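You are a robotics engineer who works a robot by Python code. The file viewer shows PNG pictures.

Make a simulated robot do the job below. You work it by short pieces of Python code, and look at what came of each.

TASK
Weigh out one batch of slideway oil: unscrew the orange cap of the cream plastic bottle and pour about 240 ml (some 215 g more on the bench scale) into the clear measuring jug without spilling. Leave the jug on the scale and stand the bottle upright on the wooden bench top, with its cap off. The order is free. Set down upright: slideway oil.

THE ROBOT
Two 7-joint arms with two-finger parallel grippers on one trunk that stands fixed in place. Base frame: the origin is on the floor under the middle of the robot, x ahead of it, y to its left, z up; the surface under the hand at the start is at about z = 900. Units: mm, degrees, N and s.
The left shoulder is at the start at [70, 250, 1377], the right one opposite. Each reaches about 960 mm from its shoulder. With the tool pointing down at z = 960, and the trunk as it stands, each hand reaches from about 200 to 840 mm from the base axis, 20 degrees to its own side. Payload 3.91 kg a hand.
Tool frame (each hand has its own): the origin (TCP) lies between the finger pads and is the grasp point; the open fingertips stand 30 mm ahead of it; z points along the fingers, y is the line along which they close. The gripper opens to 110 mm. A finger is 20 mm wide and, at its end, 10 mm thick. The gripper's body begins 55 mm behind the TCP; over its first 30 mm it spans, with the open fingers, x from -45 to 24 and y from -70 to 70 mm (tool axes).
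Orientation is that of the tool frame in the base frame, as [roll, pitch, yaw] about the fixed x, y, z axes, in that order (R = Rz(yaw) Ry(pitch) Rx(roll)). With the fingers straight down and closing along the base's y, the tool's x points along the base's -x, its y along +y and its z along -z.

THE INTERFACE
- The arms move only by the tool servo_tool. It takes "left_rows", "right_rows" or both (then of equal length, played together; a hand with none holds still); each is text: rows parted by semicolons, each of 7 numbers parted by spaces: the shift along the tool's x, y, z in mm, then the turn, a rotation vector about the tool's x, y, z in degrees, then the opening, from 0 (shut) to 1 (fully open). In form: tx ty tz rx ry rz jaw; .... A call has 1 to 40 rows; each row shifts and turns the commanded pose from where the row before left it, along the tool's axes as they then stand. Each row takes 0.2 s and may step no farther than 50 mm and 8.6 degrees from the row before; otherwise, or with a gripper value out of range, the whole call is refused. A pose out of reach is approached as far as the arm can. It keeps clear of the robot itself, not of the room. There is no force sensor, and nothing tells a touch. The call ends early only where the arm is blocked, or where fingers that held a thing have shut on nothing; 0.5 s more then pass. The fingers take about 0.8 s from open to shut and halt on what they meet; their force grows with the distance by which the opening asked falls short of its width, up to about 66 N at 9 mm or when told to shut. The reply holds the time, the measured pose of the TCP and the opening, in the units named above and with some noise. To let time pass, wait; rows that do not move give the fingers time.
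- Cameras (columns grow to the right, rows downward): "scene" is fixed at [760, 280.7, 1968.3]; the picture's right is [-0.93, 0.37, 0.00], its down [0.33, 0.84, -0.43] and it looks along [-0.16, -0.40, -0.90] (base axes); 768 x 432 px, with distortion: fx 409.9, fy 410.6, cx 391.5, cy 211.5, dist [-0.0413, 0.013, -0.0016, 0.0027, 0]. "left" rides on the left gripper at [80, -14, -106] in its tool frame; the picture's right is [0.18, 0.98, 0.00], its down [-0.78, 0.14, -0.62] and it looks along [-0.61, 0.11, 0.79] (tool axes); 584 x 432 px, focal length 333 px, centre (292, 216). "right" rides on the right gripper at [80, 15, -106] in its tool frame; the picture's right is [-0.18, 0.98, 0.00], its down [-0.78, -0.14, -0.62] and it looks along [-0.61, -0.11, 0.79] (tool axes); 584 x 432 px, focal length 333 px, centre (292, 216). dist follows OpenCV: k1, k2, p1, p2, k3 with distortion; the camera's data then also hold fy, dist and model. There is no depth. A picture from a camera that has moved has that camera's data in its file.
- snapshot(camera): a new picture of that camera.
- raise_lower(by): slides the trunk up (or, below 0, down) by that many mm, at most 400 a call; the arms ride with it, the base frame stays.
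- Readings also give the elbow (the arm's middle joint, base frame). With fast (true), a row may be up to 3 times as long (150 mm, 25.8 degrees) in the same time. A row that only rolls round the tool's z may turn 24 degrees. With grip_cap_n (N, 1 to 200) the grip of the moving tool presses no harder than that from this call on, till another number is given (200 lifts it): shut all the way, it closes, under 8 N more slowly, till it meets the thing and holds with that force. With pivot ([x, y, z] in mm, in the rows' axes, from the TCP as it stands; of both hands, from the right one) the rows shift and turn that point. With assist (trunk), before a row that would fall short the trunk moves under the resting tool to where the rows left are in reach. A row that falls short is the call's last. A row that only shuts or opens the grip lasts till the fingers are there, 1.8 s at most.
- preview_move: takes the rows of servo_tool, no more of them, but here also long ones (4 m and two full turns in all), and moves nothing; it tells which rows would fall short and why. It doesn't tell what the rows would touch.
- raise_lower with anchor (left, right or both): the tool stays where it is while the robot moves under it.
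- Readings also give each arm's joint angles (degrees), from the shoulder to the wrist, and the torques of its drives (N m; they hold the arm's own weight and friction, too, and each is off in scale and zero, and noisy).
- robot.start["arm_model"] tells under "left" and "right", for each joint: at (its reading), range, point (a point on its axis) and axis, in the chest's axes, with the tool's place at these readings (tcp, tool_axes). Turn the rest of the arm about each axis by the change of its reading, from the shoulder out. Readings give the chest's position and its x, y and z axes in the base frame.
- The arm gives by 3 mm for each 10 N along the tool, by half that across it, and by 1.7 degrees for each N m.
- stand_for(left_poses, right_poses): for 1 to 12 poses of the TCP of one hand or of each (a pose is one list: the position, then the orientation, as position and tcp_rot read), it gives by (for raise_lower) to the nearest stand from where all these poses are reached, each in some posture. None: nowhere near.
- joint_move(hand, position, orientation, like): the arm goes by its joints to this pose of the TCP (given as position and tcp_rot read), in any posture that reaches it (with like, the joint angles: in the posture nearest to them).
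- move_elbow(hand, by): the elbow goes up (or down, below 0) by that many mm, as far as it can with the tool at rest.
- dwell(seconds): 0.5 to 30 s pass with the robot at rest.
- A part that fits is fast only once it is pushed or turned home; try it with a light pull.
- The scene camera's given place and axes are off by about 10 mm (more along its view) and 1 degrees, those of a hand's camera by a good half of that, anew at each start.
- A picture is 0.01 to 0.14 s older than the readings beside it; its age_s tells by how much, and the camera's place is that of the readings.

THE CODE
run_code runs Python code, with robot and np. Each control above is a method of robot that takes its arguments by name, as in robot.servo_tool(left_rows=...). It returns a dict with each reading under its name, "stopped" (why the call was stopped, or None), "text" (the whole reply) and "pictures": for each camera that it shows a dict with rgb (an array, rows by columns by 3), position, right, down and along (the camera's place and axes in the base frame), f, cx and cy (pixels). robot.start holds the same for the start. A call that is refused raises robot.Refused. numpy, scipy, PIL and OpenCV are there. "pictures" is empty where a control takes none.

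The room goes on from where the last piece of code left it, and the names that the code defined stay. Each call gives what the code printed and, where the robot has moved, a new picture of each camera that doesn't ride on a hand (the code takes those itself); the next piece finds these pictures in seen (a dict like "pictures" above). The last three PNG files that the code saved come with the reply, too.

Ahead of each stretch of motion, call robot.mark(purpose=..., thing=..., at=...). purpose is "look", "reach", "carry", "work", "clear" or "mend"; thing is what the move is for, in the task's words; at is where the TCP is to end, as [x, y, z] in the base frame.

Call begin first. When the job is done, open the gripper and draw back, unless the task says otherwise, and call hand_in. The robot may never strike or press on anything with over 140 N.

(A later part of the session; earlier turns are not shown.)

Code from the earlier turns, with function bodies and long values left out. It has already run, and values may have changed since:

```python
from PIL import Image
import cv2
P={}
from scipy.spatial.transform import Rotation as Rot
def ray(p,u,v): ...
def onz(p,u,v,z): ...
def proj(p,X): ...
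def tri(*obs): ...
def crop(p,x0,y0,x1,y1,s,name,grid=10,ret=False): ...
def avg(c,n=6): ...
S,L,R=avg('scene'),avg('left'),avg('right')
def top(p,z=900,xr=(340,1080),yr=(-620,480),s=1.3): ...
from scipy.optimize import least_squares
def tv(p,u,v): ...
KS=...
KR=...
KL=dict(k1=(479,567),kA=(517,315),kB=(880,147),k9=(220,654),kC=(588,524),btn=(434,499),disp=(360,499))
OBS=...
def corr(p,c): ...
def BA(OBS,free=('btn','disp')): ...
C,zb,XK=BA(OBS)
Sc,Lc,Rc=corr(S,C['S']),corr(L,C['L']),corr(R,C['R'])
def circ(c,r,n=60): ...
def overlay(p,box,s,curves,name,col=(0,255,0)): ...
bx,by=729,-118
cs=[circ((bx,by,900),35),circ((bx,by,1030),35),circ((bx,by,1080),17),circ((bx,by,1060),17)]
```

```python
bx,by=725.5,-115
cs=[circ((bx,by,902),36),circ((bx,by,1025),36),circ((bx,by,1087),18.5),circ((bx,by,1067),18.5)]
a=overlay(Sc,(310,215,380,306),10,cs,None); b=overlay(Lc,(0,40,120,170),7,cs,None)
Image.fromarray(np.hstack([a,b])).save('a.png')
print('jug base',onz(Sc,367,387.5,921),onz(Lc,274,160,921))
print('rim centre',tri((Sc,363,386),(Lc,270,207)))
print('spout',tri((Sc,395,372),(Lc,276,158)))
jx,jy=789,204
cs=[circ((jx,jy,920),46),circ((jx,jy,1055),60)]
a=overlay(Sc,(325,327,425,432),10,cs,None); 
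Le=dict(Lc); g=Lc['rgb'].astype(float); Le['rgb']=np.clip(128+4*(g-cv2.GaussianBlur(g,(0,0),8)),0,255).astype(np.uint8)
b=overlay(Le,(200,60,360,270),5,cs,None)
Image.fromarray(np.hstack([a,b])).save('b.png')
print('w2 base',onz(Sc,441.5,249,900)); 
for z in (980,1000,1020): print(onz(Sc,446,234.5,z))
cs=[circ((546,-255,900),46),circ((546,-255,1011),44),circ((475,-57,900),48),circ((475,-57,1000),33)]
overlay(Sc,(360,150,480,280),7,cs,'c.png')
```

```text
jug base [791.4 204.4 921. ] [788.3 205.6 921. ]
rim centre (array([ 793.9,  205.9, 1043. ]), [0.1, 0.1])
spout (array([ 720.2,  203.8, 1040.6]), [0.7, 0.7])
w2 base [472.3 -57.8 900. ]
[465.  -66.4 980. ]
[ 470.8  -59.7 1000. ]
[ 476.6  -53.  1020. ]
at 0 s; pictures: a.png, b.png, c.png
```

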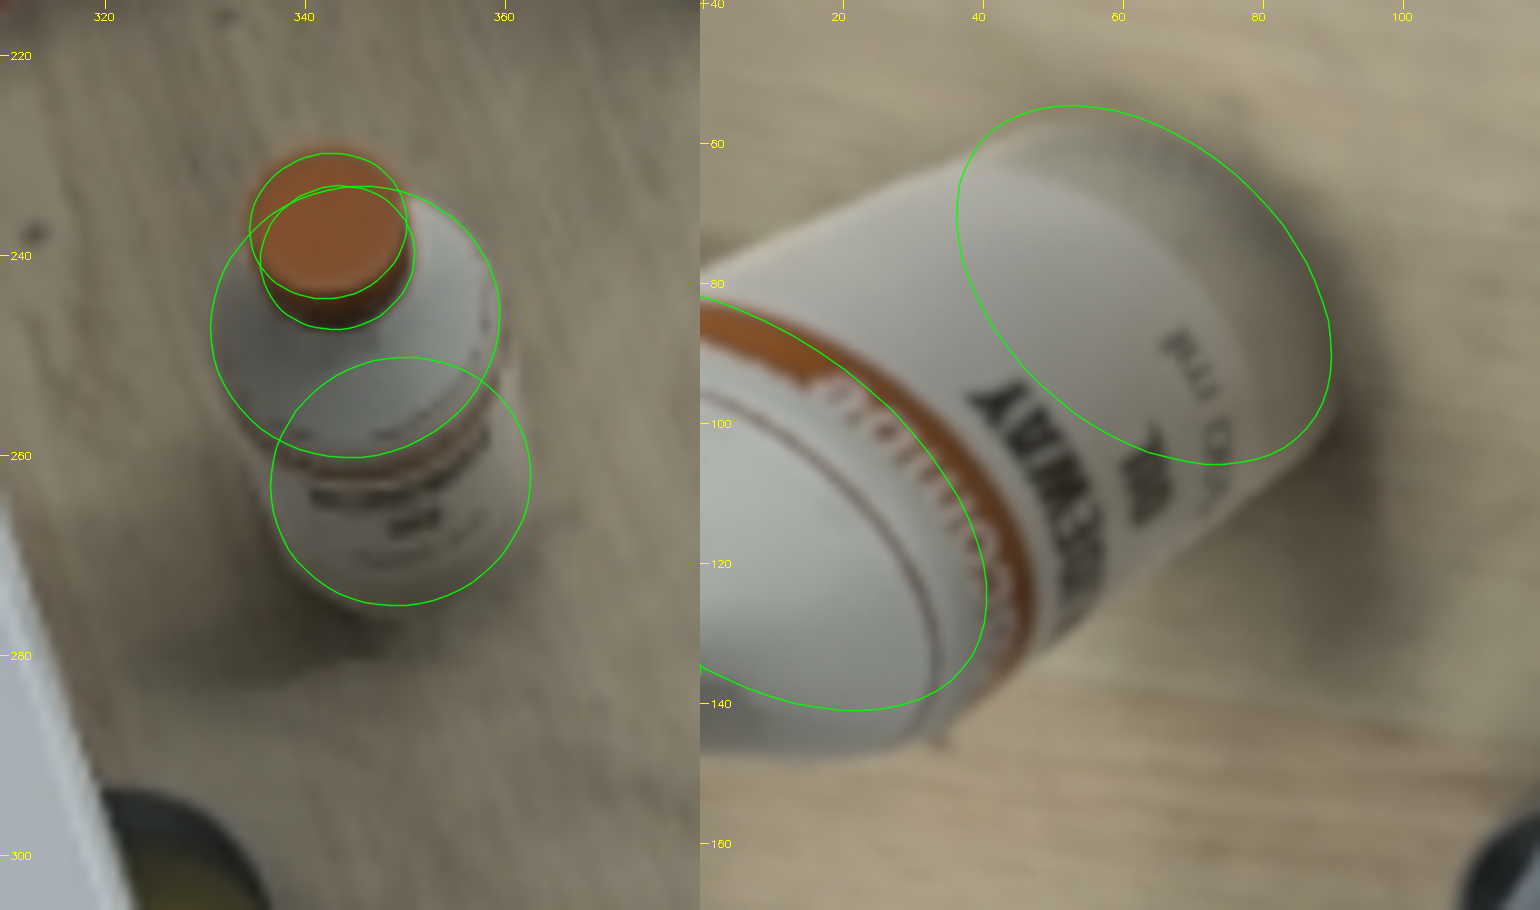

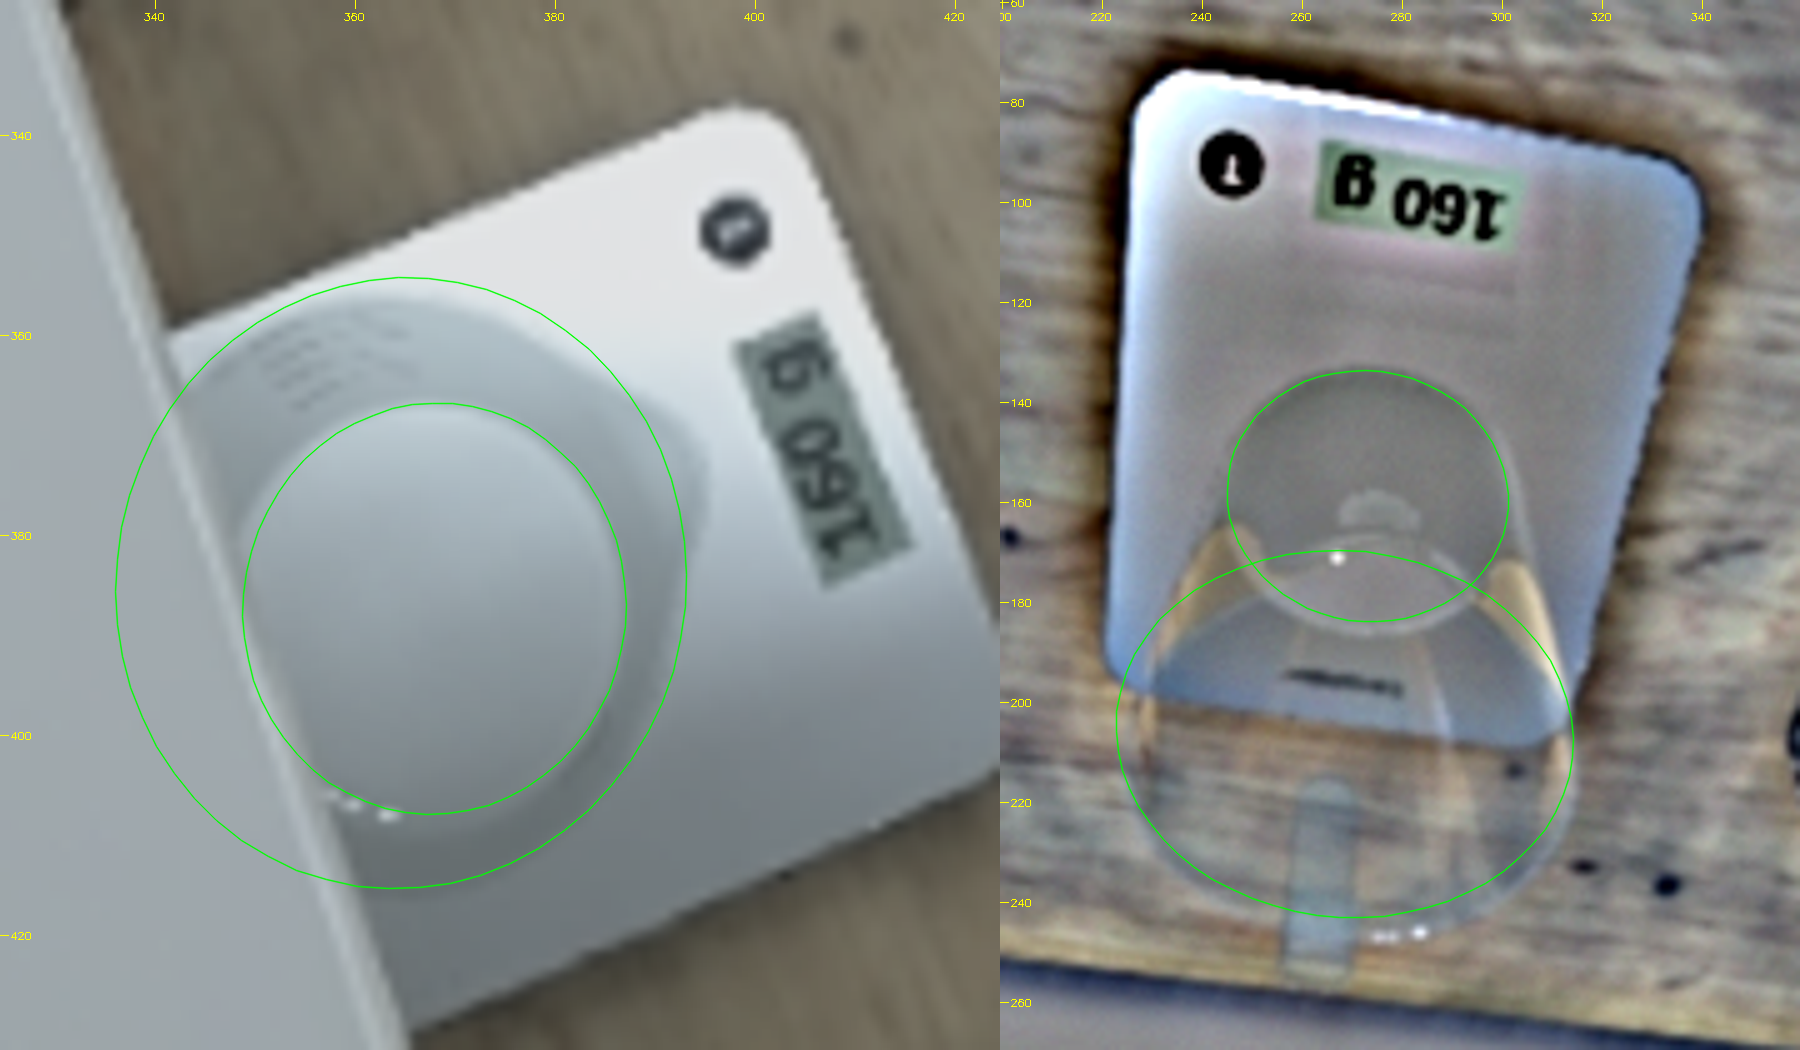

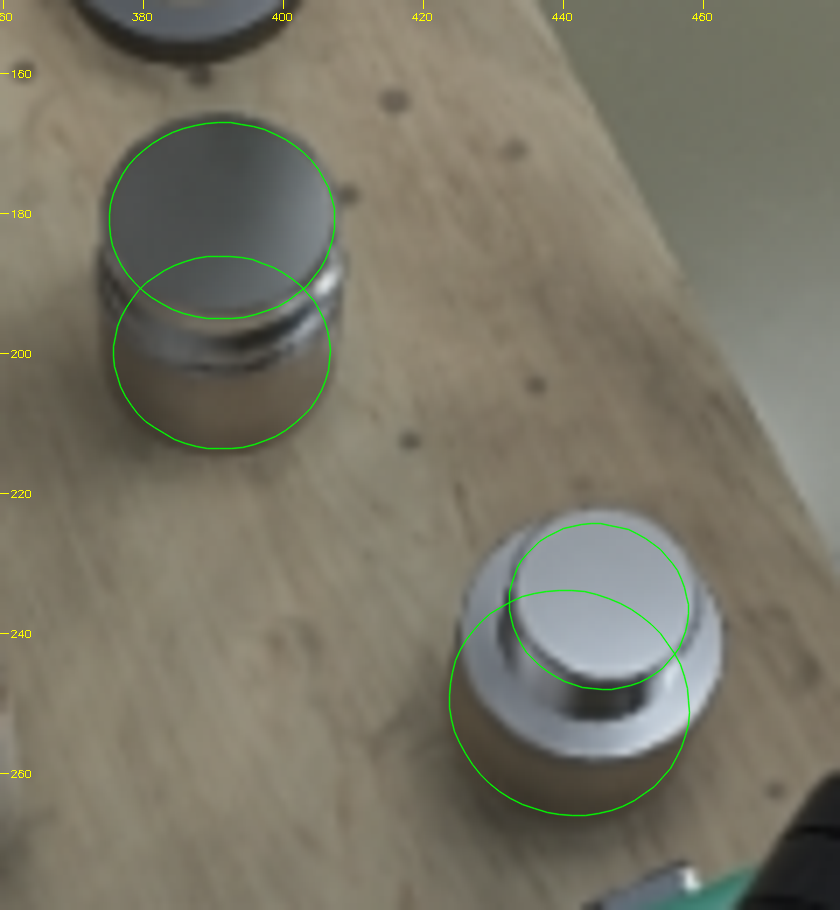

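```python
AM=robot.start['arm_model']
ST=robot.start
def fk(h,q,st=None):
    st=st or ST; m=AM[h]; Rm=np.array(st['chest axes']).T; t=np.array(st['chest position'],float); pts=[]
    for i in range(7):
        a=np.array(m['axis'][i]);a=a/np.linalg.norm(a);p=np.array(m['point'][i])
        pts.append(Rm@p+t)
        Ri=Rot.from_rotvec(a*np.radians(q[i]-m['at'][i])).as_matrix()
        t=t+Rm@(p-Ri@p); Rm=Rm@Ri
    return Rm@np.array(m['tcp'])+t, Rm@np.array(m['tool_axes']).T, np.array(pts)
for h in ('left','right'): print(fk(h,ST[h+'_joint angles'])[0],ST[h+'_position'])
def Rx(a): return Rot.from_euler('x',a,degrees=True).as_matrix()
def Ry(a): return Rot.from_euler('y',a,degrees=True).as_matrix()
def Rz(a): return Rot.from_euler('z',a,degrees=True).as_matrix()
def rpy(M): return Rot.from_matrix(M).as_euler('xyz',degrees=True)
def Mof(r): return Rot.from_euler('xyz',r,degrees=True).as_matrix()
def side(yaw,pitch): # camera up
    return Rz(yaw)@Ry(pitch)@np.array([[0,0,1],[0,-1,0],[1,0,0]],float).T
DOWN=np.diag([-1.,1,-1])
def ik(h,p,M,q0,ez=None,w=0.02):
    lo,hi=np.array(AM[h]['range']).T; q0=np.clip(q0,lo+.01,hi-.01)
    def f(q):
        P_,M_,pts=fk(h,q)
        r=list(P_-p)+list(np.degrees(Rot.from_matrix(M_@M.T).as_rotvec())*3)+list(w*(q-q0))
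        if ez is not None: r.append(0.1*(pts[3][2]-ez))
        return r
    s=least_squares(f,q0,bounds=(lo,hi),max_nfev=60)
    return s.x,np.linalg.norm(s.fun[:6]),fk(h,s.x)[2]
rng=np.random.default_rng(0)
def sols(h,p,M,ez,n=10):
    lo,hi=np.array(AM[h]['range']).T; out=[]
    for i in range(n):
        q0=np.r_[ST[h+'_joint angles'][:4],rng.uniform(lo[4:],hi[4:])]
        q,e,pts=ik(h,np.array(p,float),M,q0,ez,0.001)
        if e<2 and not any(np.abs(q-o).max()<10 for o in out): out.append(q); print('   ',q,'elbow',pts[3],'wrist',pts[5])
for yaw,pit in [(0,25),(20,25)]:
    print('grasp',yaw,pit); sols('right',(726,-115,985),side(yaw,pit),1220)
    for tilt in (60,100):
        T=Rz(yaw)@Rx(-tilt)@Rz(-yaw)
        p=np.array([792,200,1085])-T@(Rz(yaw)@np.array([0,15,100]))
        print(' pour',tilt,p); sols('right',p,T@side(yaw,pit),1220)
```

```text
[ 597.8  202.  1307.3] [602.8, 200.4, 1305.0]
[ 482.9 -309.1 1393.1] [489.0, -311.6, 1390.8]
grasp 0 25
    [  65.3   27.1 -102.    86.1   -5.9  -59.6  -76.3] elbow [ 400.  -414.6 1220. ] wrist [ 553.8 -115.  1065.3]
    [ 15.3 -23.    6.4  86.  -16.8 -34.4 172. ] elbow [ 186.7  -95.6 1025.5] wrist [ 554.5 -115.7 1065.6]
 pour 60 [ 792.   105.9 1048. ]
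    [  65.6  -19.6 -100.4   31.4   -3.7  -73.8 -134.5] elbow [ 405.7  -96.9 1220. ] wrist [ 619.8  175.4 1088.2]
    [  71.3  -21.8 -120.    31.  -164.    73.1   51.9] elbow [ 412.7  -85.3 1249.7] wrist [ 620.   175.8 1087.8]
    [ 61.8 -19.4 -88.1  31.2 164.   73.1  41.5] elbow [ 396.9  -97.9 1201.4] wrist [ 619.9  175.6 1088.1]
 pour 100 [ 792.   104.1 1117.1]
    [  65.3  -19.8  -95.2   32.2  -22.8  -82.  -170.7] elbow [ 405.1  -95.4 1220. ] wrist [ 619.8  183.2 1103.2]
grasp 20 25
    [ 63.5  33.5 -98.6  86.5 -11.7 -35.9 -83.9] elbow [ 377.2 -454.  1220. ] wrist [ 564.2 -173.9 1065.3]
    [ 18.1   3.4 -15.1  86.3  15.4 -38.4 172. ] elbow [ 212.4 -268.2 1002.3] wrist [ 565.5 -174.9 1065.7]
 pour 60 [ 824.2  111.6 1048. ]
    [  66.8  -10.7  -99.6   40.8  -10.6  -55.6 -136.1] elbow [ 426.8 -156.1 1220. ] wrist [ 638.6  118.  1088.2]
    [  78.2  -16.6 -133.1   40.2 -164.    54.9   60.3] elbow [ 438.6 -121.7 1285.5] wrist [ 639.1  119.2 1087.7]
    [ 64.2 -10.4 -92.8  40.8 164.   54.9  40.6] elbow [ 420.6 -157.7 1205.6] wrist [ 638.6  118.  1088. ]
 pour 100 [ 824.8  109.9 1117.1]
    [  83.5  -20.9 -146.2   41.7 -164.    66.8   35.5] elbow [ 435.5  -96.4 1317.8] wrist [ 636.9  127.2 1101.5]
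    [ 66.7 -10.4 -96.   42.8 151.3  64.4  12.7] elbow [ 427.3 -157.9 1220. ] wrist [ 635.9  125.3 1103.2]
at 0 s; pictures: none, as the robot has not moved
```

```python
F=Rz(180)
for yaw,pit,fl in [(-45,8,np.eye(3)),(-35,8,np.eye(3)),(-35,22,F)]:
    print('grasp',yaw,pit); sols('left',(726,-115,982),side(yaw,pit)@fl,1180,6)
for pit,fl,yaws in [(8,np.eye(3),(10,30)),(22,F,(15,))]:
  for yaw in yaws:
    for tilt in (0,60,100):
        T=Rz(yaw)@Rx(-tilt)@Rz(-yaw)
        p=np.array([792,205,1095])+Rz(yaw)@[0,-20,0]-T@(Rz(yaw)@np.array([0,15,100]))
        if tilt==0: p=np.array([792,205,1060])+Rz(yaw)@[0,-140,0]
        print(' pour',pit,yaw,tilt,p); sols('left',p,T@side(yaw,pit)@fl,1220,6)
for a in (0,90,180,270):
    print('cap',a); sols('right',(726,-115,1100),Rz(a)@DOWN,1380,5)
```

```text
grasp -45 8
    [  61.     9.2 -101.7   62.2  -68.2  -23.9  -37. ] elbow [ 416.5  295.  1180. ] wrist [ 592.9   18.  1008.5]
    [  61.     9.2 -101.7   62.2  111.9   23.8  143. ] elbow [ 416.5  295.  1180. ] wrist [ 592.9   18.  1008.5]
grasp -35 8
    [  61.2    7.5 -103.5   64.4  132.1   34.2  126.5] elbow [ 417.8  283.  1180. ] wrist [ 571.9   -7.1 1008.5]
    [  61.2    7.5 -103.6   64.4  -47.9  -34.2  -53.4] elbow [ 417.8  283.  1180. ] wrist [ 571.9   -7.1 1008.5]
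    [ 27.1  -5.8 -35.4  64.1  18.9  -7.7 172. ] elbow [ 265.4  198.4 1030.3] wrist [ 573.3   -6.5 1008.4]
    [  27.5   -5.2  -36.5   64.1 -164.     7.5   -3.9] elbow [ 267.9  202.  1031.2] wrist [ 573.6   -6.2 1008.4]
grasp -35 22
    [ 60.7   8.9 -95.1  68.2 -12.7 -28.   88.8] elbow [ 416.8  292.7 1180. ] wrist [ 581.7  -13.9 1053.1]
 pour 8 10 0 [ 816.3   67.1 1060. ]
    [ 67.1  12.5 -98.   66.2 -16.1 -66.8 -71.3] elbow [ 432.8  317.6 1220. ] wrist [ 631.    34.4 1086.5]
 pour 8 10 60 [ 811.8   92.6 1058. ]
    [ 64.7  18.6 -96.3  70.3 153.6  60.3 172. ] elbow [ 418.   358.8 1209.8] wrist [ 622.5   82.5 1071.6]
    [ 66.6  18.3 -99.7  70.3 -24.8 -61.2  -5.8] elbow [ 423.2  357.2 1220. ] wrist [ 622.5   82.6 1071.2]
 pour 8 10 100 [ 812.1   90.9 1127.1]
    [  65.8   21.2  -90.7   76.4  150.3   61.4 -153.1] elbow [ 416.8  376.4 1220. ] wrist [ 622.3   83.9 1122.6]
    [ 65.8  21.2 -90.7  76.4 -29.7 -61.4  26.9] elbow [ 416.8  376.4 1220. ] wrist [ 622.3   83.9 1122.5]
 pour 8 30 0 [ 862.    83.8 1060. ]
    [ 67.2  -2.1 -95.8  38.7  -9.  -72.3 -70.9] elbow [ 437.4  215.4 1220. ] wrist [ 699.1  -10.3 1086.5]
    [  46.   -23.     3.7   37.6 -101.8  -46.1  -91.5] elbow [ 349.3   95.1 1134.3] wrist [ 700.8  -11.7 1086.3]
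    [ 64.6  -2.1 -87.9  38.7 164.   71.7 106.1] elbow [ 430.9  215.9 1205.5] wrist [ 699.1  -10.4 1086.5]
 pour 8 30 60 [ 849.1  106.2 1058. ]
    [ 66.4   6.6 -97.2  51.4 163.8  71.8 172. ] elbow [ 435.4  276.4 1213.9] wrist [ 674.6   32.  1071.5]
    [ 67.5   6.4 -99.7  51.4 -14.2 -72.1  -6.7] elbow [ 438.2  275.4 1220. ] wrist [ 674.6   32.  1071.2]
    [  81.6   -1.6 -136.8   50.8 -164.    71.9 -168.4] elbow [ 463.3  225.3 1303.5] wrist [ 675.6   30.7 1070.4]
    [  37.8  -23.     7.3   50.8 -106.9  -32.4  -34. ] elbow [ 312.2   96.3 1096.6] wrist [ 676.1   31.  1071.2]
 pour 8 30 100 [ 849.9  104.6 1127.1]
    [ 66.8  10.  -89.2  59.  -23.9 -74.3  25.2] elbow [ 435.7  299.7 1220. ] wrist [ 673.9   33.2 1122.5]
    [  37.6  -23.     3.9   58.6 -101.8  -31.4   -1.3] elbow [ 311.    95.2 1096.2] wrist [ 675.2   32.4 1122.7]
    [  66.8   10.   -89.2   59.   156.1   74.2 -154.8] elbow [ 435.7  299.7 1220. ] wrist [ 673.9   33.2 1122.6]
 pour 22 15 0 [ 828.2   69.8 1060. ]
    [ 66.7  10.9 -88.8  63.6  -0.7 -66.5  95. ] elbow [ 434.8  306.2 1220. ] wrist [ 658.    24.2 1131.1]
    [ 54.3   8.  -65.3  63.4 164.   64.6 -99.5] elbow [ 398.9  287.6 1150.4] wrist [ 658.    23.5 1130.1]
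 pour 22 15 60 [ 821.5   94.8 1058. ]
    [ 65.9  21.6 -94.3  71.7 159.7  48.6 -12.2] elbow [ 415.8  379.  1220. ] wrist [ 635.4  108.7 1093.6]
    [ 65.9  21.6 -94.3  71.7 -20.3 -48.6 167.8] elbow [ 415.8  379.  1220. ] wrist [ 635.4  108.7 1093.5]
 pour 22 15 100 [ 822.    93.1 1127.1]
    [  65.4   23.5  -90.5   74.9  -37.9  -50.8 -147.2] elbow [ 410.8  391.7 1220. ] wrist [ 633.7  115.1 1114.7]
    [  29.3  -23.    11.3   74.8 -148.5   12.9 -136.8] elbow [ 268.1   97.5 1063.2] wrist [ 634.6  115.3 1115. ]
    [ 65.4  23.5 -90.4  74.9 142.1  50.7  32.8] elbow [ 410.8  391.7 1220. ] wrist [ 633.7  115.1 1114.8]
cap 0
    [  91.4   17.7 -107.4   63.8   98.9  -75.5   44.7] elbow [ 457.  -353.5 1380. ] wrist [ 726.1 -115.  1290. ]
cap 90
    [  91.4   17.7 -107.4   63.8   98.9  -75.5  -45.3] elbow [ 457.  -353.5 1380. ] wrist [ 726. -115. 1290.]
    [  91.4   17.7 -107.4   63.8  -81.1   75.4  134.7] elbow [ 457.  -353.5 1380. ] wrist [ 726. -115. 1290.]
cap 180
    [  91.4   17.7 -107.4   63.8   98.9  -75.5 -135.3] elbow [ 457.  -353.6 1380. ] wrist [ 726. -115. 1290.]
    [  91.4   17.7 -107.4   63.8  -81.1   75.4   44.7] elbow [ 457.  -353.6 1380. ] wrist [ 725.9 -115.  1290. ]
cap 270
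    [  91.4   17.7 -107.4   63.8  -81.1   75.4  -45.3] elbow [ 457.  -353.5 1380. ] wrist [ 726. -115. 1290.]
at 0 s; pictures: none, as the robot has not moved
```

```python
for uv in [(51,150),(58,350)]:
    o,d=ray(Sc,*uv); print('shelf back edge on wall',o+d*(1042-o[0])/d[0])
print('front edge',onz(Sc,262,117,1560),onz(Sc,350,385,1560))
CMD={h:(np.array(ST[h+'_position'],float),Mof(ST[h+'_tcp_rot'])) for h in ('left','right')}
JAW={'left':1.,'right':1.}
def prof(n,r=0.2):
    t=(np.arange(n)+.5)/n; v=np.minimum(1,np.minimum(t,1-t)/r); return np.cumsum(v)/v.sum()
def bez(pts,s):
    pts=np.array(pts,float)
    def b(t):
        q=pts
        while len(q)>1: q=q[:-1]*(1-t)+q[1:]*t
        return q[0]
    T=np.linspace(0,1,100); Q=np.array([b(t) for t in T]); l=np.r_[0,np.cumsum(np.linalg.norm(np.diff(Q,axis=0),axis=1))]
    if l[-1]<1e-6: return [pts[-1] for _ in s]
    return [b(t) for t in np.interp(s,l/l[-1],T)]
def slerp(A,B,s,long=False):
    v=Rot.from_matrix(B@A.T).as_rotvec()
    if long: v=v*(1-2*np.pi/np.linalg.norm(v))
    return Rot.from_rotvec(v*s).as_matrix()@A
def rows(h,path):
    p,M=CMD[h]; out=[]
    for p2,M2,j in path:
        d=M.T@(p2-p); r=np.degrees(Rot.from_matrix(M.T@M2).as_rotvec())
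        out.append(' '.join('%.3f'%x for x in [*d,*r,j])); p,M=p2,M2
    return '; '.join(out)
def show(r=None):
    r=r or ST
    print('t',r['clock'],'stopped',r['stopped'],'chest',r['chest position'])
    for h in ('left','right'):
        e=np.degrees(Rot.from_matrix(Mof(r[h+'_tcp_rot'])@CMD[h][1].T).as_rotvec())
        print(h,r[h+'_position'],'err',np.array(r[h+'_position'])-CMD[h][0],'rot err',e,'open',r[h+'_opening'],'\n   q',r[h+'_joint angles'],'tq',r[h+'_joint torques'],'elb',r[h+'_elbow'])
def go(left=None,right=None,quiet=False,**kw):
    global ST
    a={h+'_rows':rows(h,p) for h,p in (('left',left),('right',right)) if p}
    r=robot.servo_tool(**a,**kw); ST=r
    for h,p in (('left',left),('right',right)):
        if p: CMD[h]=(np.array(p[-1][0]),p[-1][1]); JAW[h]=p[-1][2]
    if not quiet or r['stopped']: show(r)
    if r['stopped']: print(r['text'])
    return r
def prev(left=None,right=None):
    a={h+'_rows':rows(h,p) for h,p in (('left',left),('right',right)) if p}
    print(robot.preview_move(**a)['text'])
OB=dict(w1=(546,-255,49,1012),w2=(473,-58,50,1008),tin=(842,-12,42,960),jug=(792,205,72,1056),bottle=(726,-115,36,1090))
def box(x,y,z,n=5): return np.array(np.meshgrid(np.linspace(*x,n),np.linspace(*y,2*n),np.linspace(*z,n))).reshape(3,-1).T
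def handpts(j): 
    w=55*j
    return np.vstack([box((-45,26),(-72,72),(-135,-55)),box((55,105),(-40,40),(-135,-85)),box((-10,10),(w,w+12),(-55,30)),box((-10,10),(-w-12,-w),(-55,30))])
def dist(X,o):
    dr=np.hypot(X[:,0]-o[0],X[:,1]-o[1])-o[2]; dz=X[:,2]-o[3]
    return np.where((dr<0)&(dz<0),np.maximum(dr,dz),np.hypot(np.maximum(dr,0),np.maximum(dz,0))).min()
def sim(h,path,every=4):
    q=np.array(ST[h+'_joint angles'],float); cl={k:1e9 for k in OB}; pp,MM=CMD[h]; mx=[0,0]
    for i,(p,M,j) in enumerate(path):
        mx=np.maximum(mx,[np.linalg.norm(p-pp),np.degrees(Rot.from_matrix(M@MM.T).magnitude())]); pp,MM=p,M
        q,e,pts=ik(h,p,M,q); X=handpts(j)@M.T+p; A=np.linspace(pts[3],pts[5],15)
        for k,o in OB.items(): cl[k]=min(cl[k],dist(X,o),dist(A,o)-60)
        if i%every==every-1 or i==len(path)-1: print(i,p,q,round(e,1),'elb',pts[3])
    print('clear',{k:round(v) for k,v in cl.items()},'max step',mx)
MG=side(-45,8); PG=np.array([726,-115,982.])
pre=PG-MG[:,2]*115+[0,0,55]
s=prof(40,.25)
for lg in (False,True):
    pl=[(p,slerp(CMD['left'][1],MG,t,lg),1) for p,t in zip(bez([CMD['left'][0],(610,60,1200),pre],s),s)]
    sim('left',pl)
```

```text
shelf back edge on wall [1042.  -152.2 1568.4]
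shelf back edge on wall [1042.   101.6 1568.7]
front edge [ 783.9 -109.4 1560. ] [ 783.1  234.2 1560. ]
3 [ 603.2  193.  1299.4] [  84.    36.9  -64.4   94.9   89.3 -110.6   60. ] 0.0 elb [ 400.   476.  1350.3]
7 [ 604.7  171.  1282.2] [  80.4   36.3  -62.2   94.1   92.2 -105.6   68.8] 0.0 elb [ 399.9  472.9 1330.1]
11 [ 607.7  137.3 1253.7] [ 74.   36.1 -58.9  94.1  95.  -95.5  81.4] 0.0 elb [ 393.7  471.8 1294.4]
15 [ 611.9  103.3 1222.1] [ 66.3  36.1 -55.9  95.6  95.2 -82.5  93.6] 0.0 elb [ 379.7  472.4 1252.7]
19 [ 617.2   71.  1189. ] [ 57.8  35.7 -53.4  97.7  92.6 -67.8 105.4] 0.0 elb [ 359.5  470.4 1208.2]
23 [ 623.4   40.4 1154.4] [ 49.   34.  -51.7  99.4  86.5 -52.1 118. ] 0.0 elb [ 335.2  461.  1162.4]
27 [ 630.6   11.6 1118.6] [ 39.9  30.1 -49.8  99.7  74.6 -37.4 133.5] 0.0 elb [ 307.   437.7 1113.2]
31 [ 638.3  -14.1 1083.4] [ 28.8  21.5 -43.4  97.8  56.2 -28.6 149.8] 0.0 elb [ 265.   384.  1052.8]
35 [ 643.6  -29.5 1060.7] [ 21.3  12.9 -36.7  95.3  44.8 -25.2 156.5] 0.0 elb [ 227.5  327.9 1016.1]
39 [ 645.5  -34.5 1053. ] [ 18.9   9.7 -34.5  94.2  41.5 -24.  158. ] 0.0 elb [ 214.5  306.5 1006.8]
clear {'w1': 123, 'w2': 22, 'tin': 118, 'jug': 98, 'bottle': 63} max step [11.6  4.9]
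3 [ 603.2  193.  1299.4] [  85.8   35.9  -67.2   96.3   85.4 -112.7   54. ] 0.0 elb [ 404.7  469.8 1359.4]
7 [ 604.7  171.  1282.2] [  87.7   32.2  -73.6   99.    76.8 -113.9   45.2] 0.0 elb [ 418.8  447.2 1367.7]
11 [ 607.7  137.3 1253.7] [  90.4   26.8  -85.1  103.7   62.5 -113.    32.2] 0.0 elb [ 436.1  413.1 1380.6]
15 [ 611.9  103.3 1222.1] [  93.2   21.5  -98.9  108.    46.7 -109.3   20.2] 0.0 elb [ 449.2  378.7 1394.1]
19 [ 617.2   71.  1189. ] [  95.7   16.2 -113.7  110.5   30.1 -103.2   10.1] 0.0 elb [ 458.2  344.6 1407.2]
23 [ 623.4   40.4 1154.4] [  98.    10.8 -128.7  110.4   13.   -95.2    1.9] 0.0 elb [ 464.   309.6 1419.1]
27 [ 630.6   11.6 1118.6] [  99.7    5.  -142.8  107.2   -4.3  -85.8   -4.2] 0.0 elb [ 466.7  273.1 1428.2]
31 [ 638.3  -14.1 1083.4] [  96.6    6.5 -147.   101.3  -25.   -72.6  -16.4] 0.0 elb [ 468.2  284.7 1405.7]
35 [ 643.6  -29.5 1060.7] [  94.6    8.3 -147.    96.2  -38.   -60.9  -22.7] 0.0 elb [ 467.7  297.3 1391.2]
39 [ 645.5  -34.5 1053. ] [  94.1    8.6 -147.    94.2  -42.4  -56.8  -23.9] 0.0 elb [ 467.6  299.2 1387.8]
clear {'w1': 123, 'w2': 22, 'tin': 118, 'jug': 117, 'bottle': 59} max step [11.6  7.1]
at 0 s; pictures: none, as the robot has not moved
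```

```python
pre=PG-MG[:,2]*110+[0,0,60]
s=prof(40,.25)
pl=[(p,slerp(CMD['left'][1],MG,t,True),1) for p,t in zip(bez([CMD['left'][0],(620,60,1210),pre],s),s)]
s2=prof(40,.12); A0=-285
pr=[(p,Rz(A0*t)@slerp(CMD['right'][1],DOWN,t),1-0.35*t) for p,t in zip(bez([CMD['right'][0],(680,-160,1310),(726,-115,1175)],s),s2)]
sim('left',pl,10); sim('right',pr,8)
prev(pl,pr)
```

```text
9 [ 609.   153.7 1270.9] [  89.2   29.3  -78.9  100.6   70.1 -113.8   38.5] 0.0 elb [ 428.8  428.7 1375.3]
19 [ 623.4   68.3 1193.2] [  96.    16.  -113.3  109.4   30.4 -102.6    9.3] 0.0 elb [ 458.5  342.7 1409.4]
29 [ 640.    -5.5 1104.8] [  99.7    3.7 -147.   103.9  -13.6  -79.3   -8.8] 0.0 elb [ 467.2  265.  1427. ]
39 [ 649.   -38.  1057.3] [  94.6    8.1 -147.    93.9  -41.8  -56.4  -23.6] 0.0 elb [ 467.9  295.6 1391.6]
clear {'w1': 123, 'w2': 25, 'tin': 118, 'jug': 117, 'bottle': 54} max step [11.6  7.1]
7 [ 519.4 -287.4 1377.2] [100.2  54.2 -73.4 107.2 -76.  111.6 -78. ] 0.0 elb [ 315.  -562.8 1426. ]
15 [ 591.1 -229.8 1337.1] [ 99.3  43.4 -80.4  96.6 -81.2 104.9 -15. ] 0.0 elb [ 369.7 -510.5 1428.5]
23 [ 658.3 -174.5 1282.4] [ 96.4  32.7 -85.5  83.7 -85.5  98.4  46.5] 0.0 elb [ 415.4 -448.8 1416.5]
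31 [ 710.9 -129.1 1210.5] [ 91.6  23.  -89.   70.4 -89.2  92.1 107.1] 0.0 elb [ 446.  -387.9 1387. ]
39 [ 726. -115. 1175.] [ 89.   19.7 -90.   65.5 -90.7  89.3 150.7] 0.0 elb [ 453.4 -366.  1369.6]
clear {'w1': 193, 'w2': 212, 'tin': 203, 'jug': 259, 'bottle': 55} max step [12.9  8.1]
every row is in reach
at 0 s; pictures: scene
```

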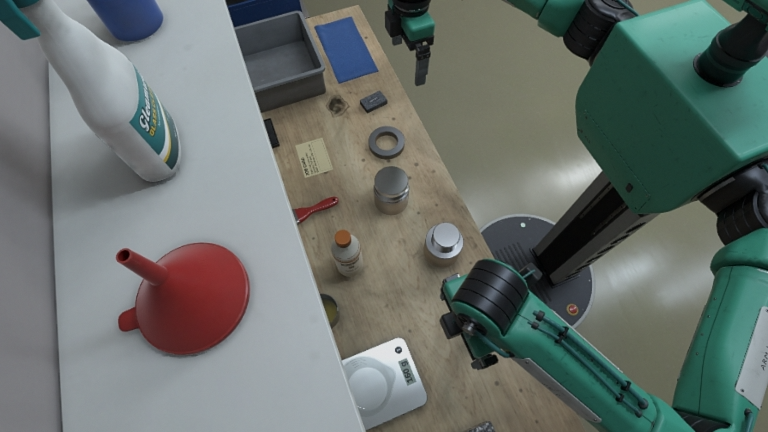

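```python
robot.mark(purpose="reach",thing="cream plastic bottle and its orange cap",at=PG.tolist())
go(pl,pr)
L1,R1,S1=avg('left',3),avg('right',3),avg('scene',3)
def big(p,n,s=2): Image.fromarray(p['rgb']).resize((p['rgb'].shape[1]*s,p['rgb'].shape[0]*s),Image.LANCZOS).save(n)
cs=[circ((bx,by,902),36),circ((bx,by,1025),36),circ((bx,by,1087),18.5),circ((bx,by,1067),18.5)]
overlay(corr(L1,C['L']),(0,0,584,432),2,cs,'a.png'); overlay(corr(R1,C['R']),(0,0,584,432),2,cs,'b.png');
```

```text
t 9.2 stopped None chest [5.9, 0.8, 1376.4]
left [648.7, -35.6, 1059.6] err [-0.3  2.4  2.3] rot err [-0.1 -0.   0.4] open 110.1 
   q [83.1, 21.1, -126.8, 95.5, -45.8, -44.5, -41.9] tq [24.23, -2.33, 9.55, 1.36, -0.23, -0.46, 0.03] elb [448.0, 376.0, 1320.2]
right [723.7, -113.5, 1177.4] err [-2.3  1.5  2.4] rot err [-0.2 -0.   0. ] open 71.4 
   q [102.5, 17.7, -114.4, 67.6, -71.0, 76.2, 150.1] tq [30.2, -0.9, 10.05, -2.71, -0.18, 0.27, 0.07] elb [449.7, -352.6, 1452.7]
at 9 s; pictures: scene, a.png, b.png
```

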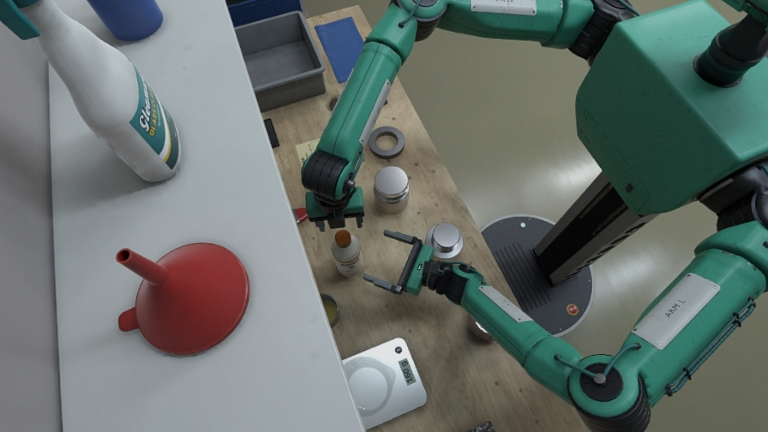

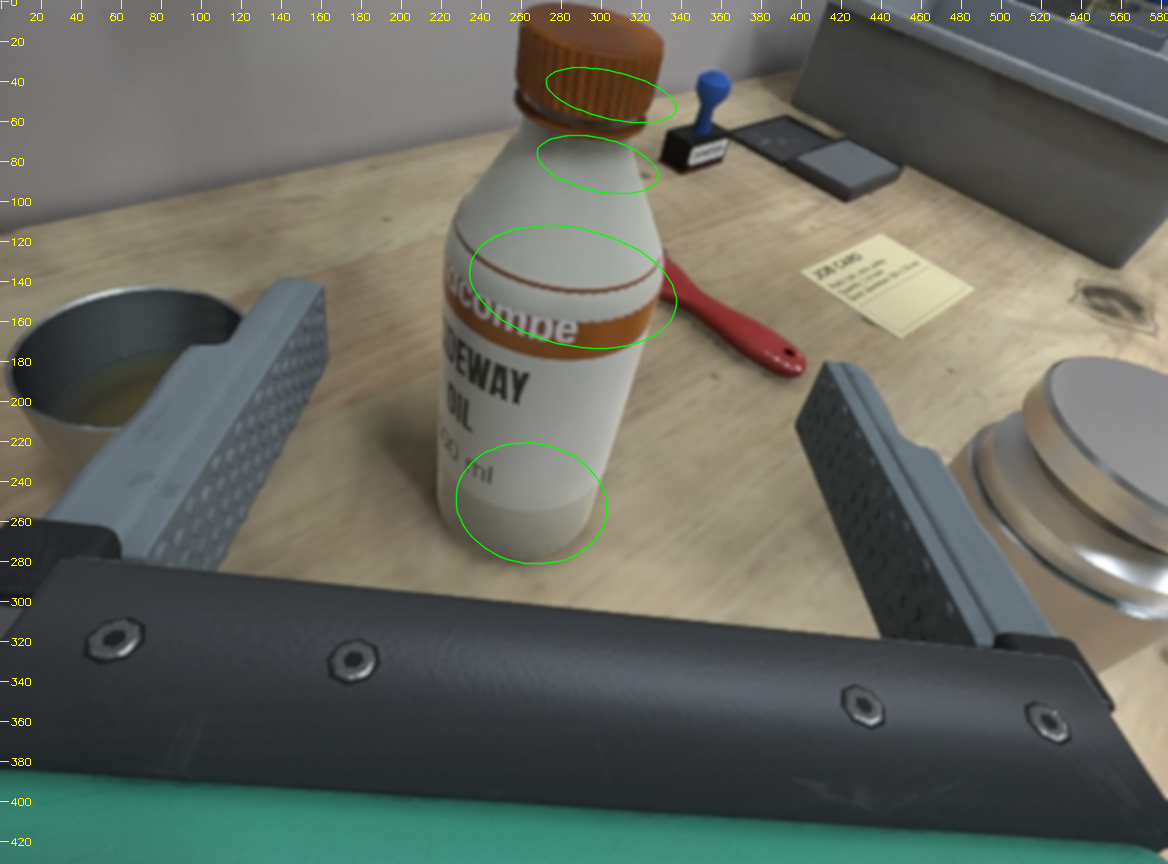

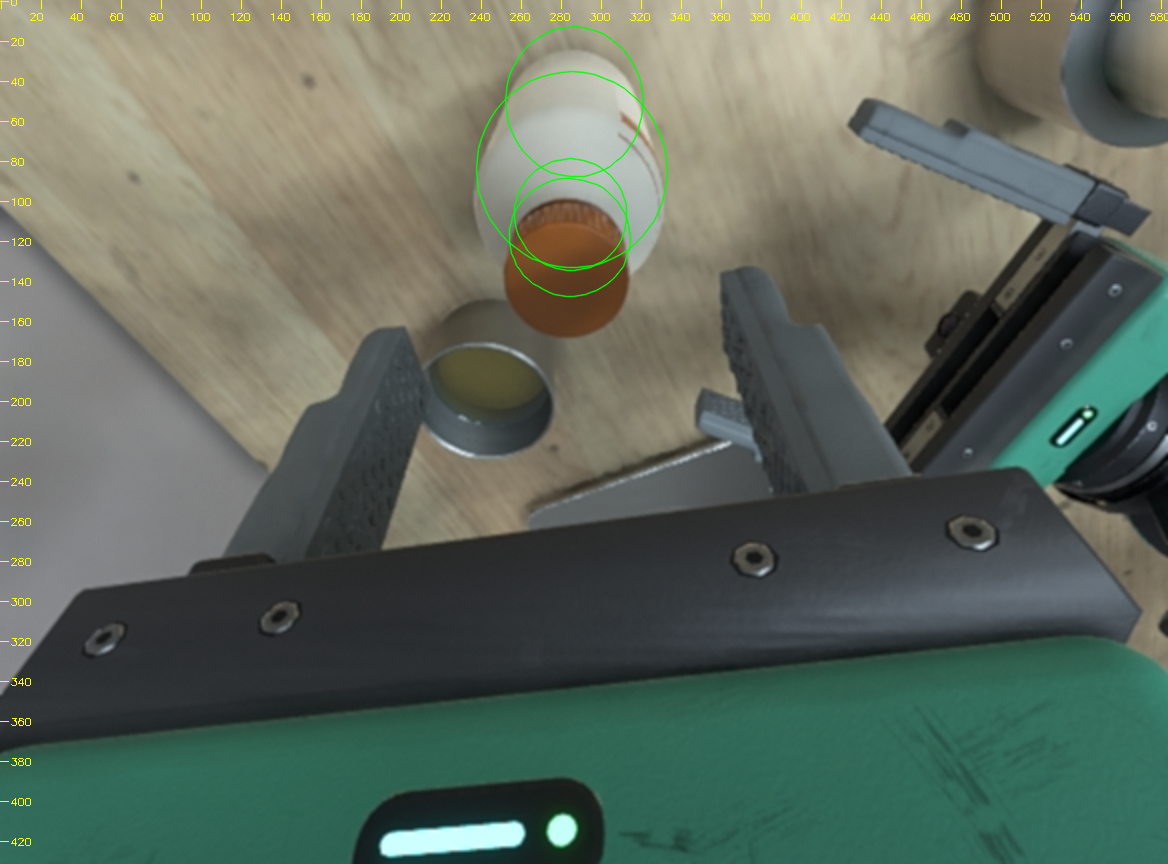

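```python
for h,p,st in (('left',L,robot.start),('left',L1,ST),('right',R,robot.start),('right',R1,ST)):
    M=Mof(st[h+'_tcp_rot']); print(h,M.T@(p['position']-st[h+'_position']),(M.T@p['along']).round(4).tolist(),(M.T@p['right']).round(4).tolist(), 'fk-read',fk(h,st[h+'_joint angles'],st)[0]-st[h+'_position'])
for i in range(3):
    r=robot.snapshot(camera='right'); print(r['pictures']['right']['position'])
print(r['text'])
Image.fromarray(top(L1)).save('a.png'); Image.fromarray(top(R1)).save('b.png'); Image.fromarray(top(S1)).save('c.png')
```

```text
left [  78.1  -14.9 -105.3] [-0.6057, 0.1119, 0.7877] [0.1803, 0.9836, -0.0012] fk-read [-5.   1.6  2.3]
left [  80.8  -13.5 -103.6] [-0.6072, 0.1086, 0.7871] [0.177, 0.9842, 0.0007] fk-read [-4.8  1.7  2. ]
right [  82.6   16.1 -108.1] [-0.6054, -0.1121, 0.7881] [-0.1782, 0.984, 0.003] fk-read [-6.1  2.5  2.3]
right [  79.4   14.9 -106.7] [-0.6057, -0.1075, 0.7884] [-0.1773, 0.9842, -0.0021] fk-read [-4.7  1.4  2.5]
[ 688.7 -185.9 1284.4]
[ 688.7 -185.9 1284.4]
[ 688.7 -185.9 1284.4]
taken
at 9 s; pictures: a.png, b.png, c.png
```

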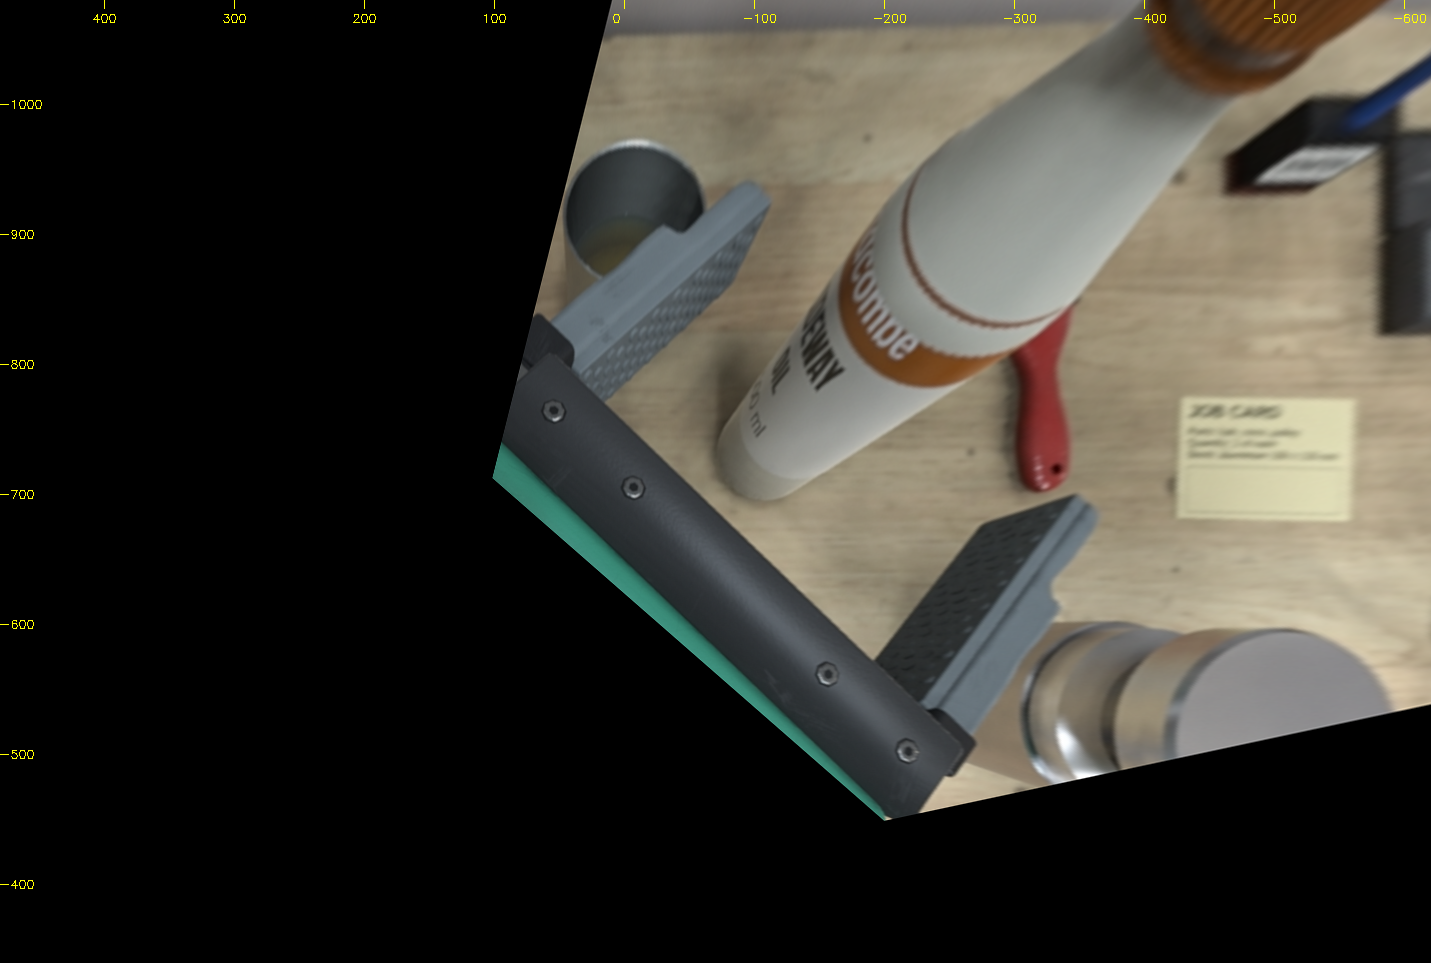

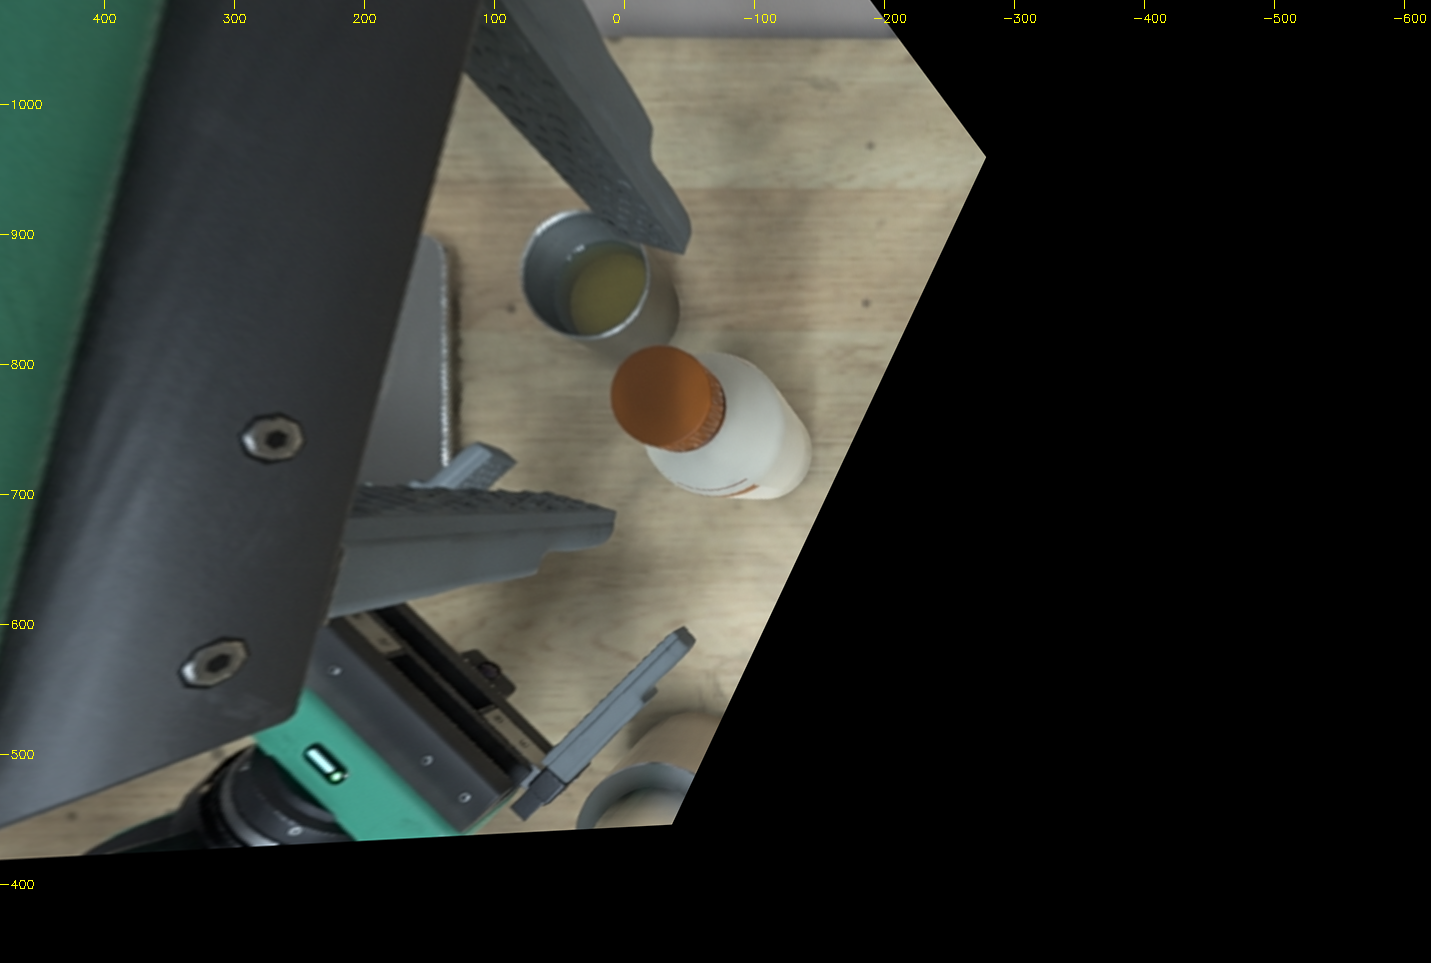

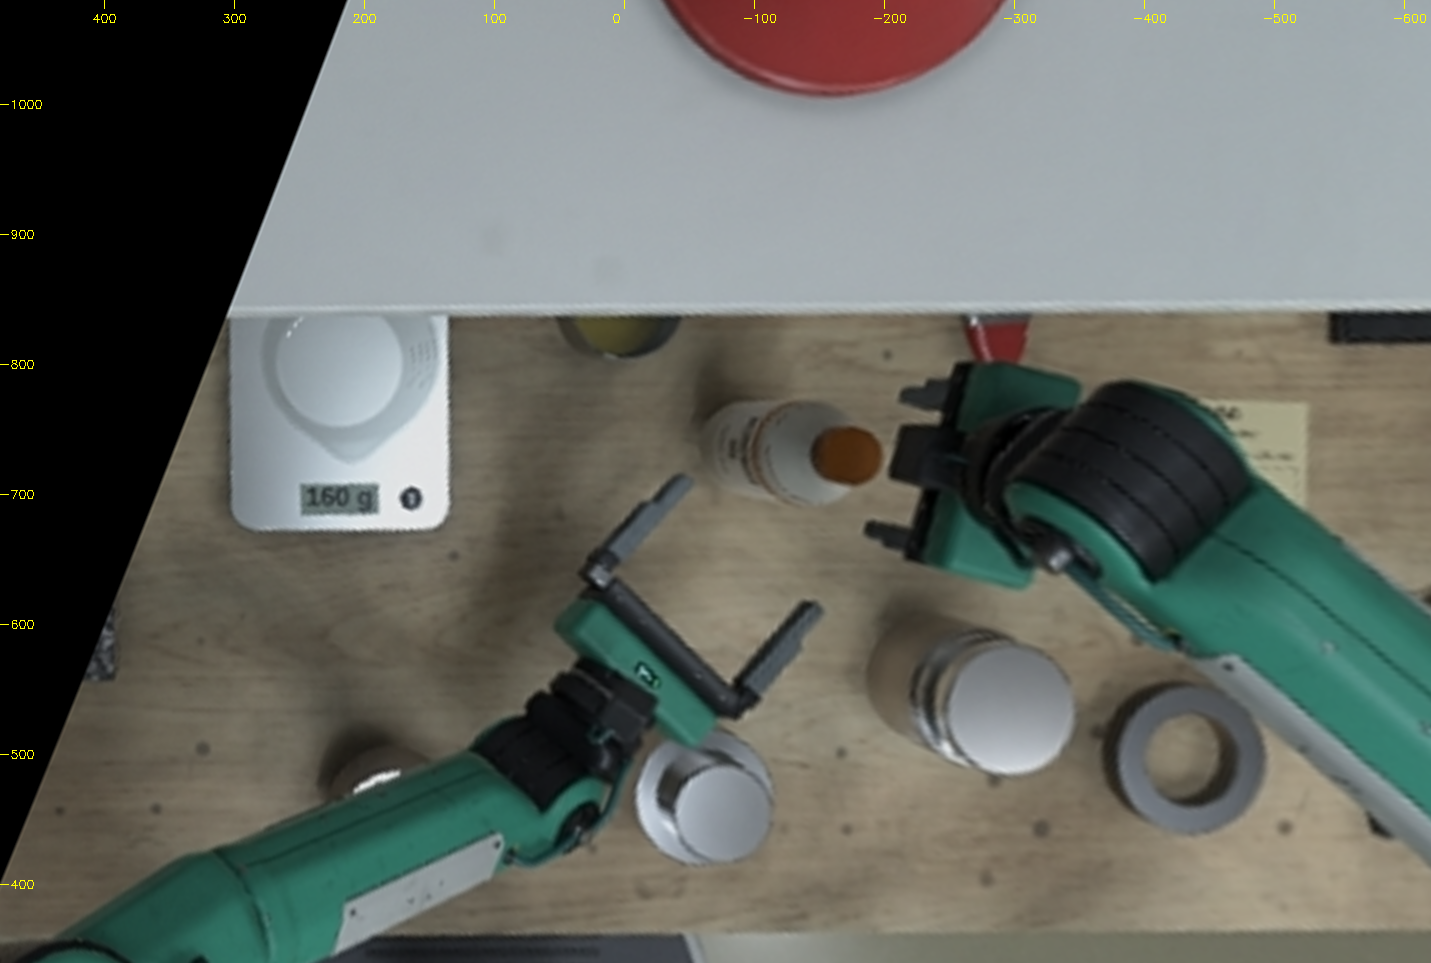

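```python
a=crop(L1,235,0,345,100,8,None,ret=True); b=crop(R1,230,80,340,180,8,None,ret=True)
Image.fromarray(np.hstack([a,b])).save('a.png')
t=[crop(L1,120,130,180,190,8,None,ret=True),crop(L1,385,170,445,230,8,None,ret=True),crop(R,130,160,190,220,8,None,ret=True)]
u=[crop(R,385,115,445,175,8,None,ret=True),crop(R1,165,150,225,210,8,None,ret=True),crop(R1,345,120,405,180,8,None,ret=True)]
Image.fromarray(np.vstack([np.hstack(t),np.hstack(u)])).save('b.png')
```

```text
at 9 s; pictures: a.png, b.png
```

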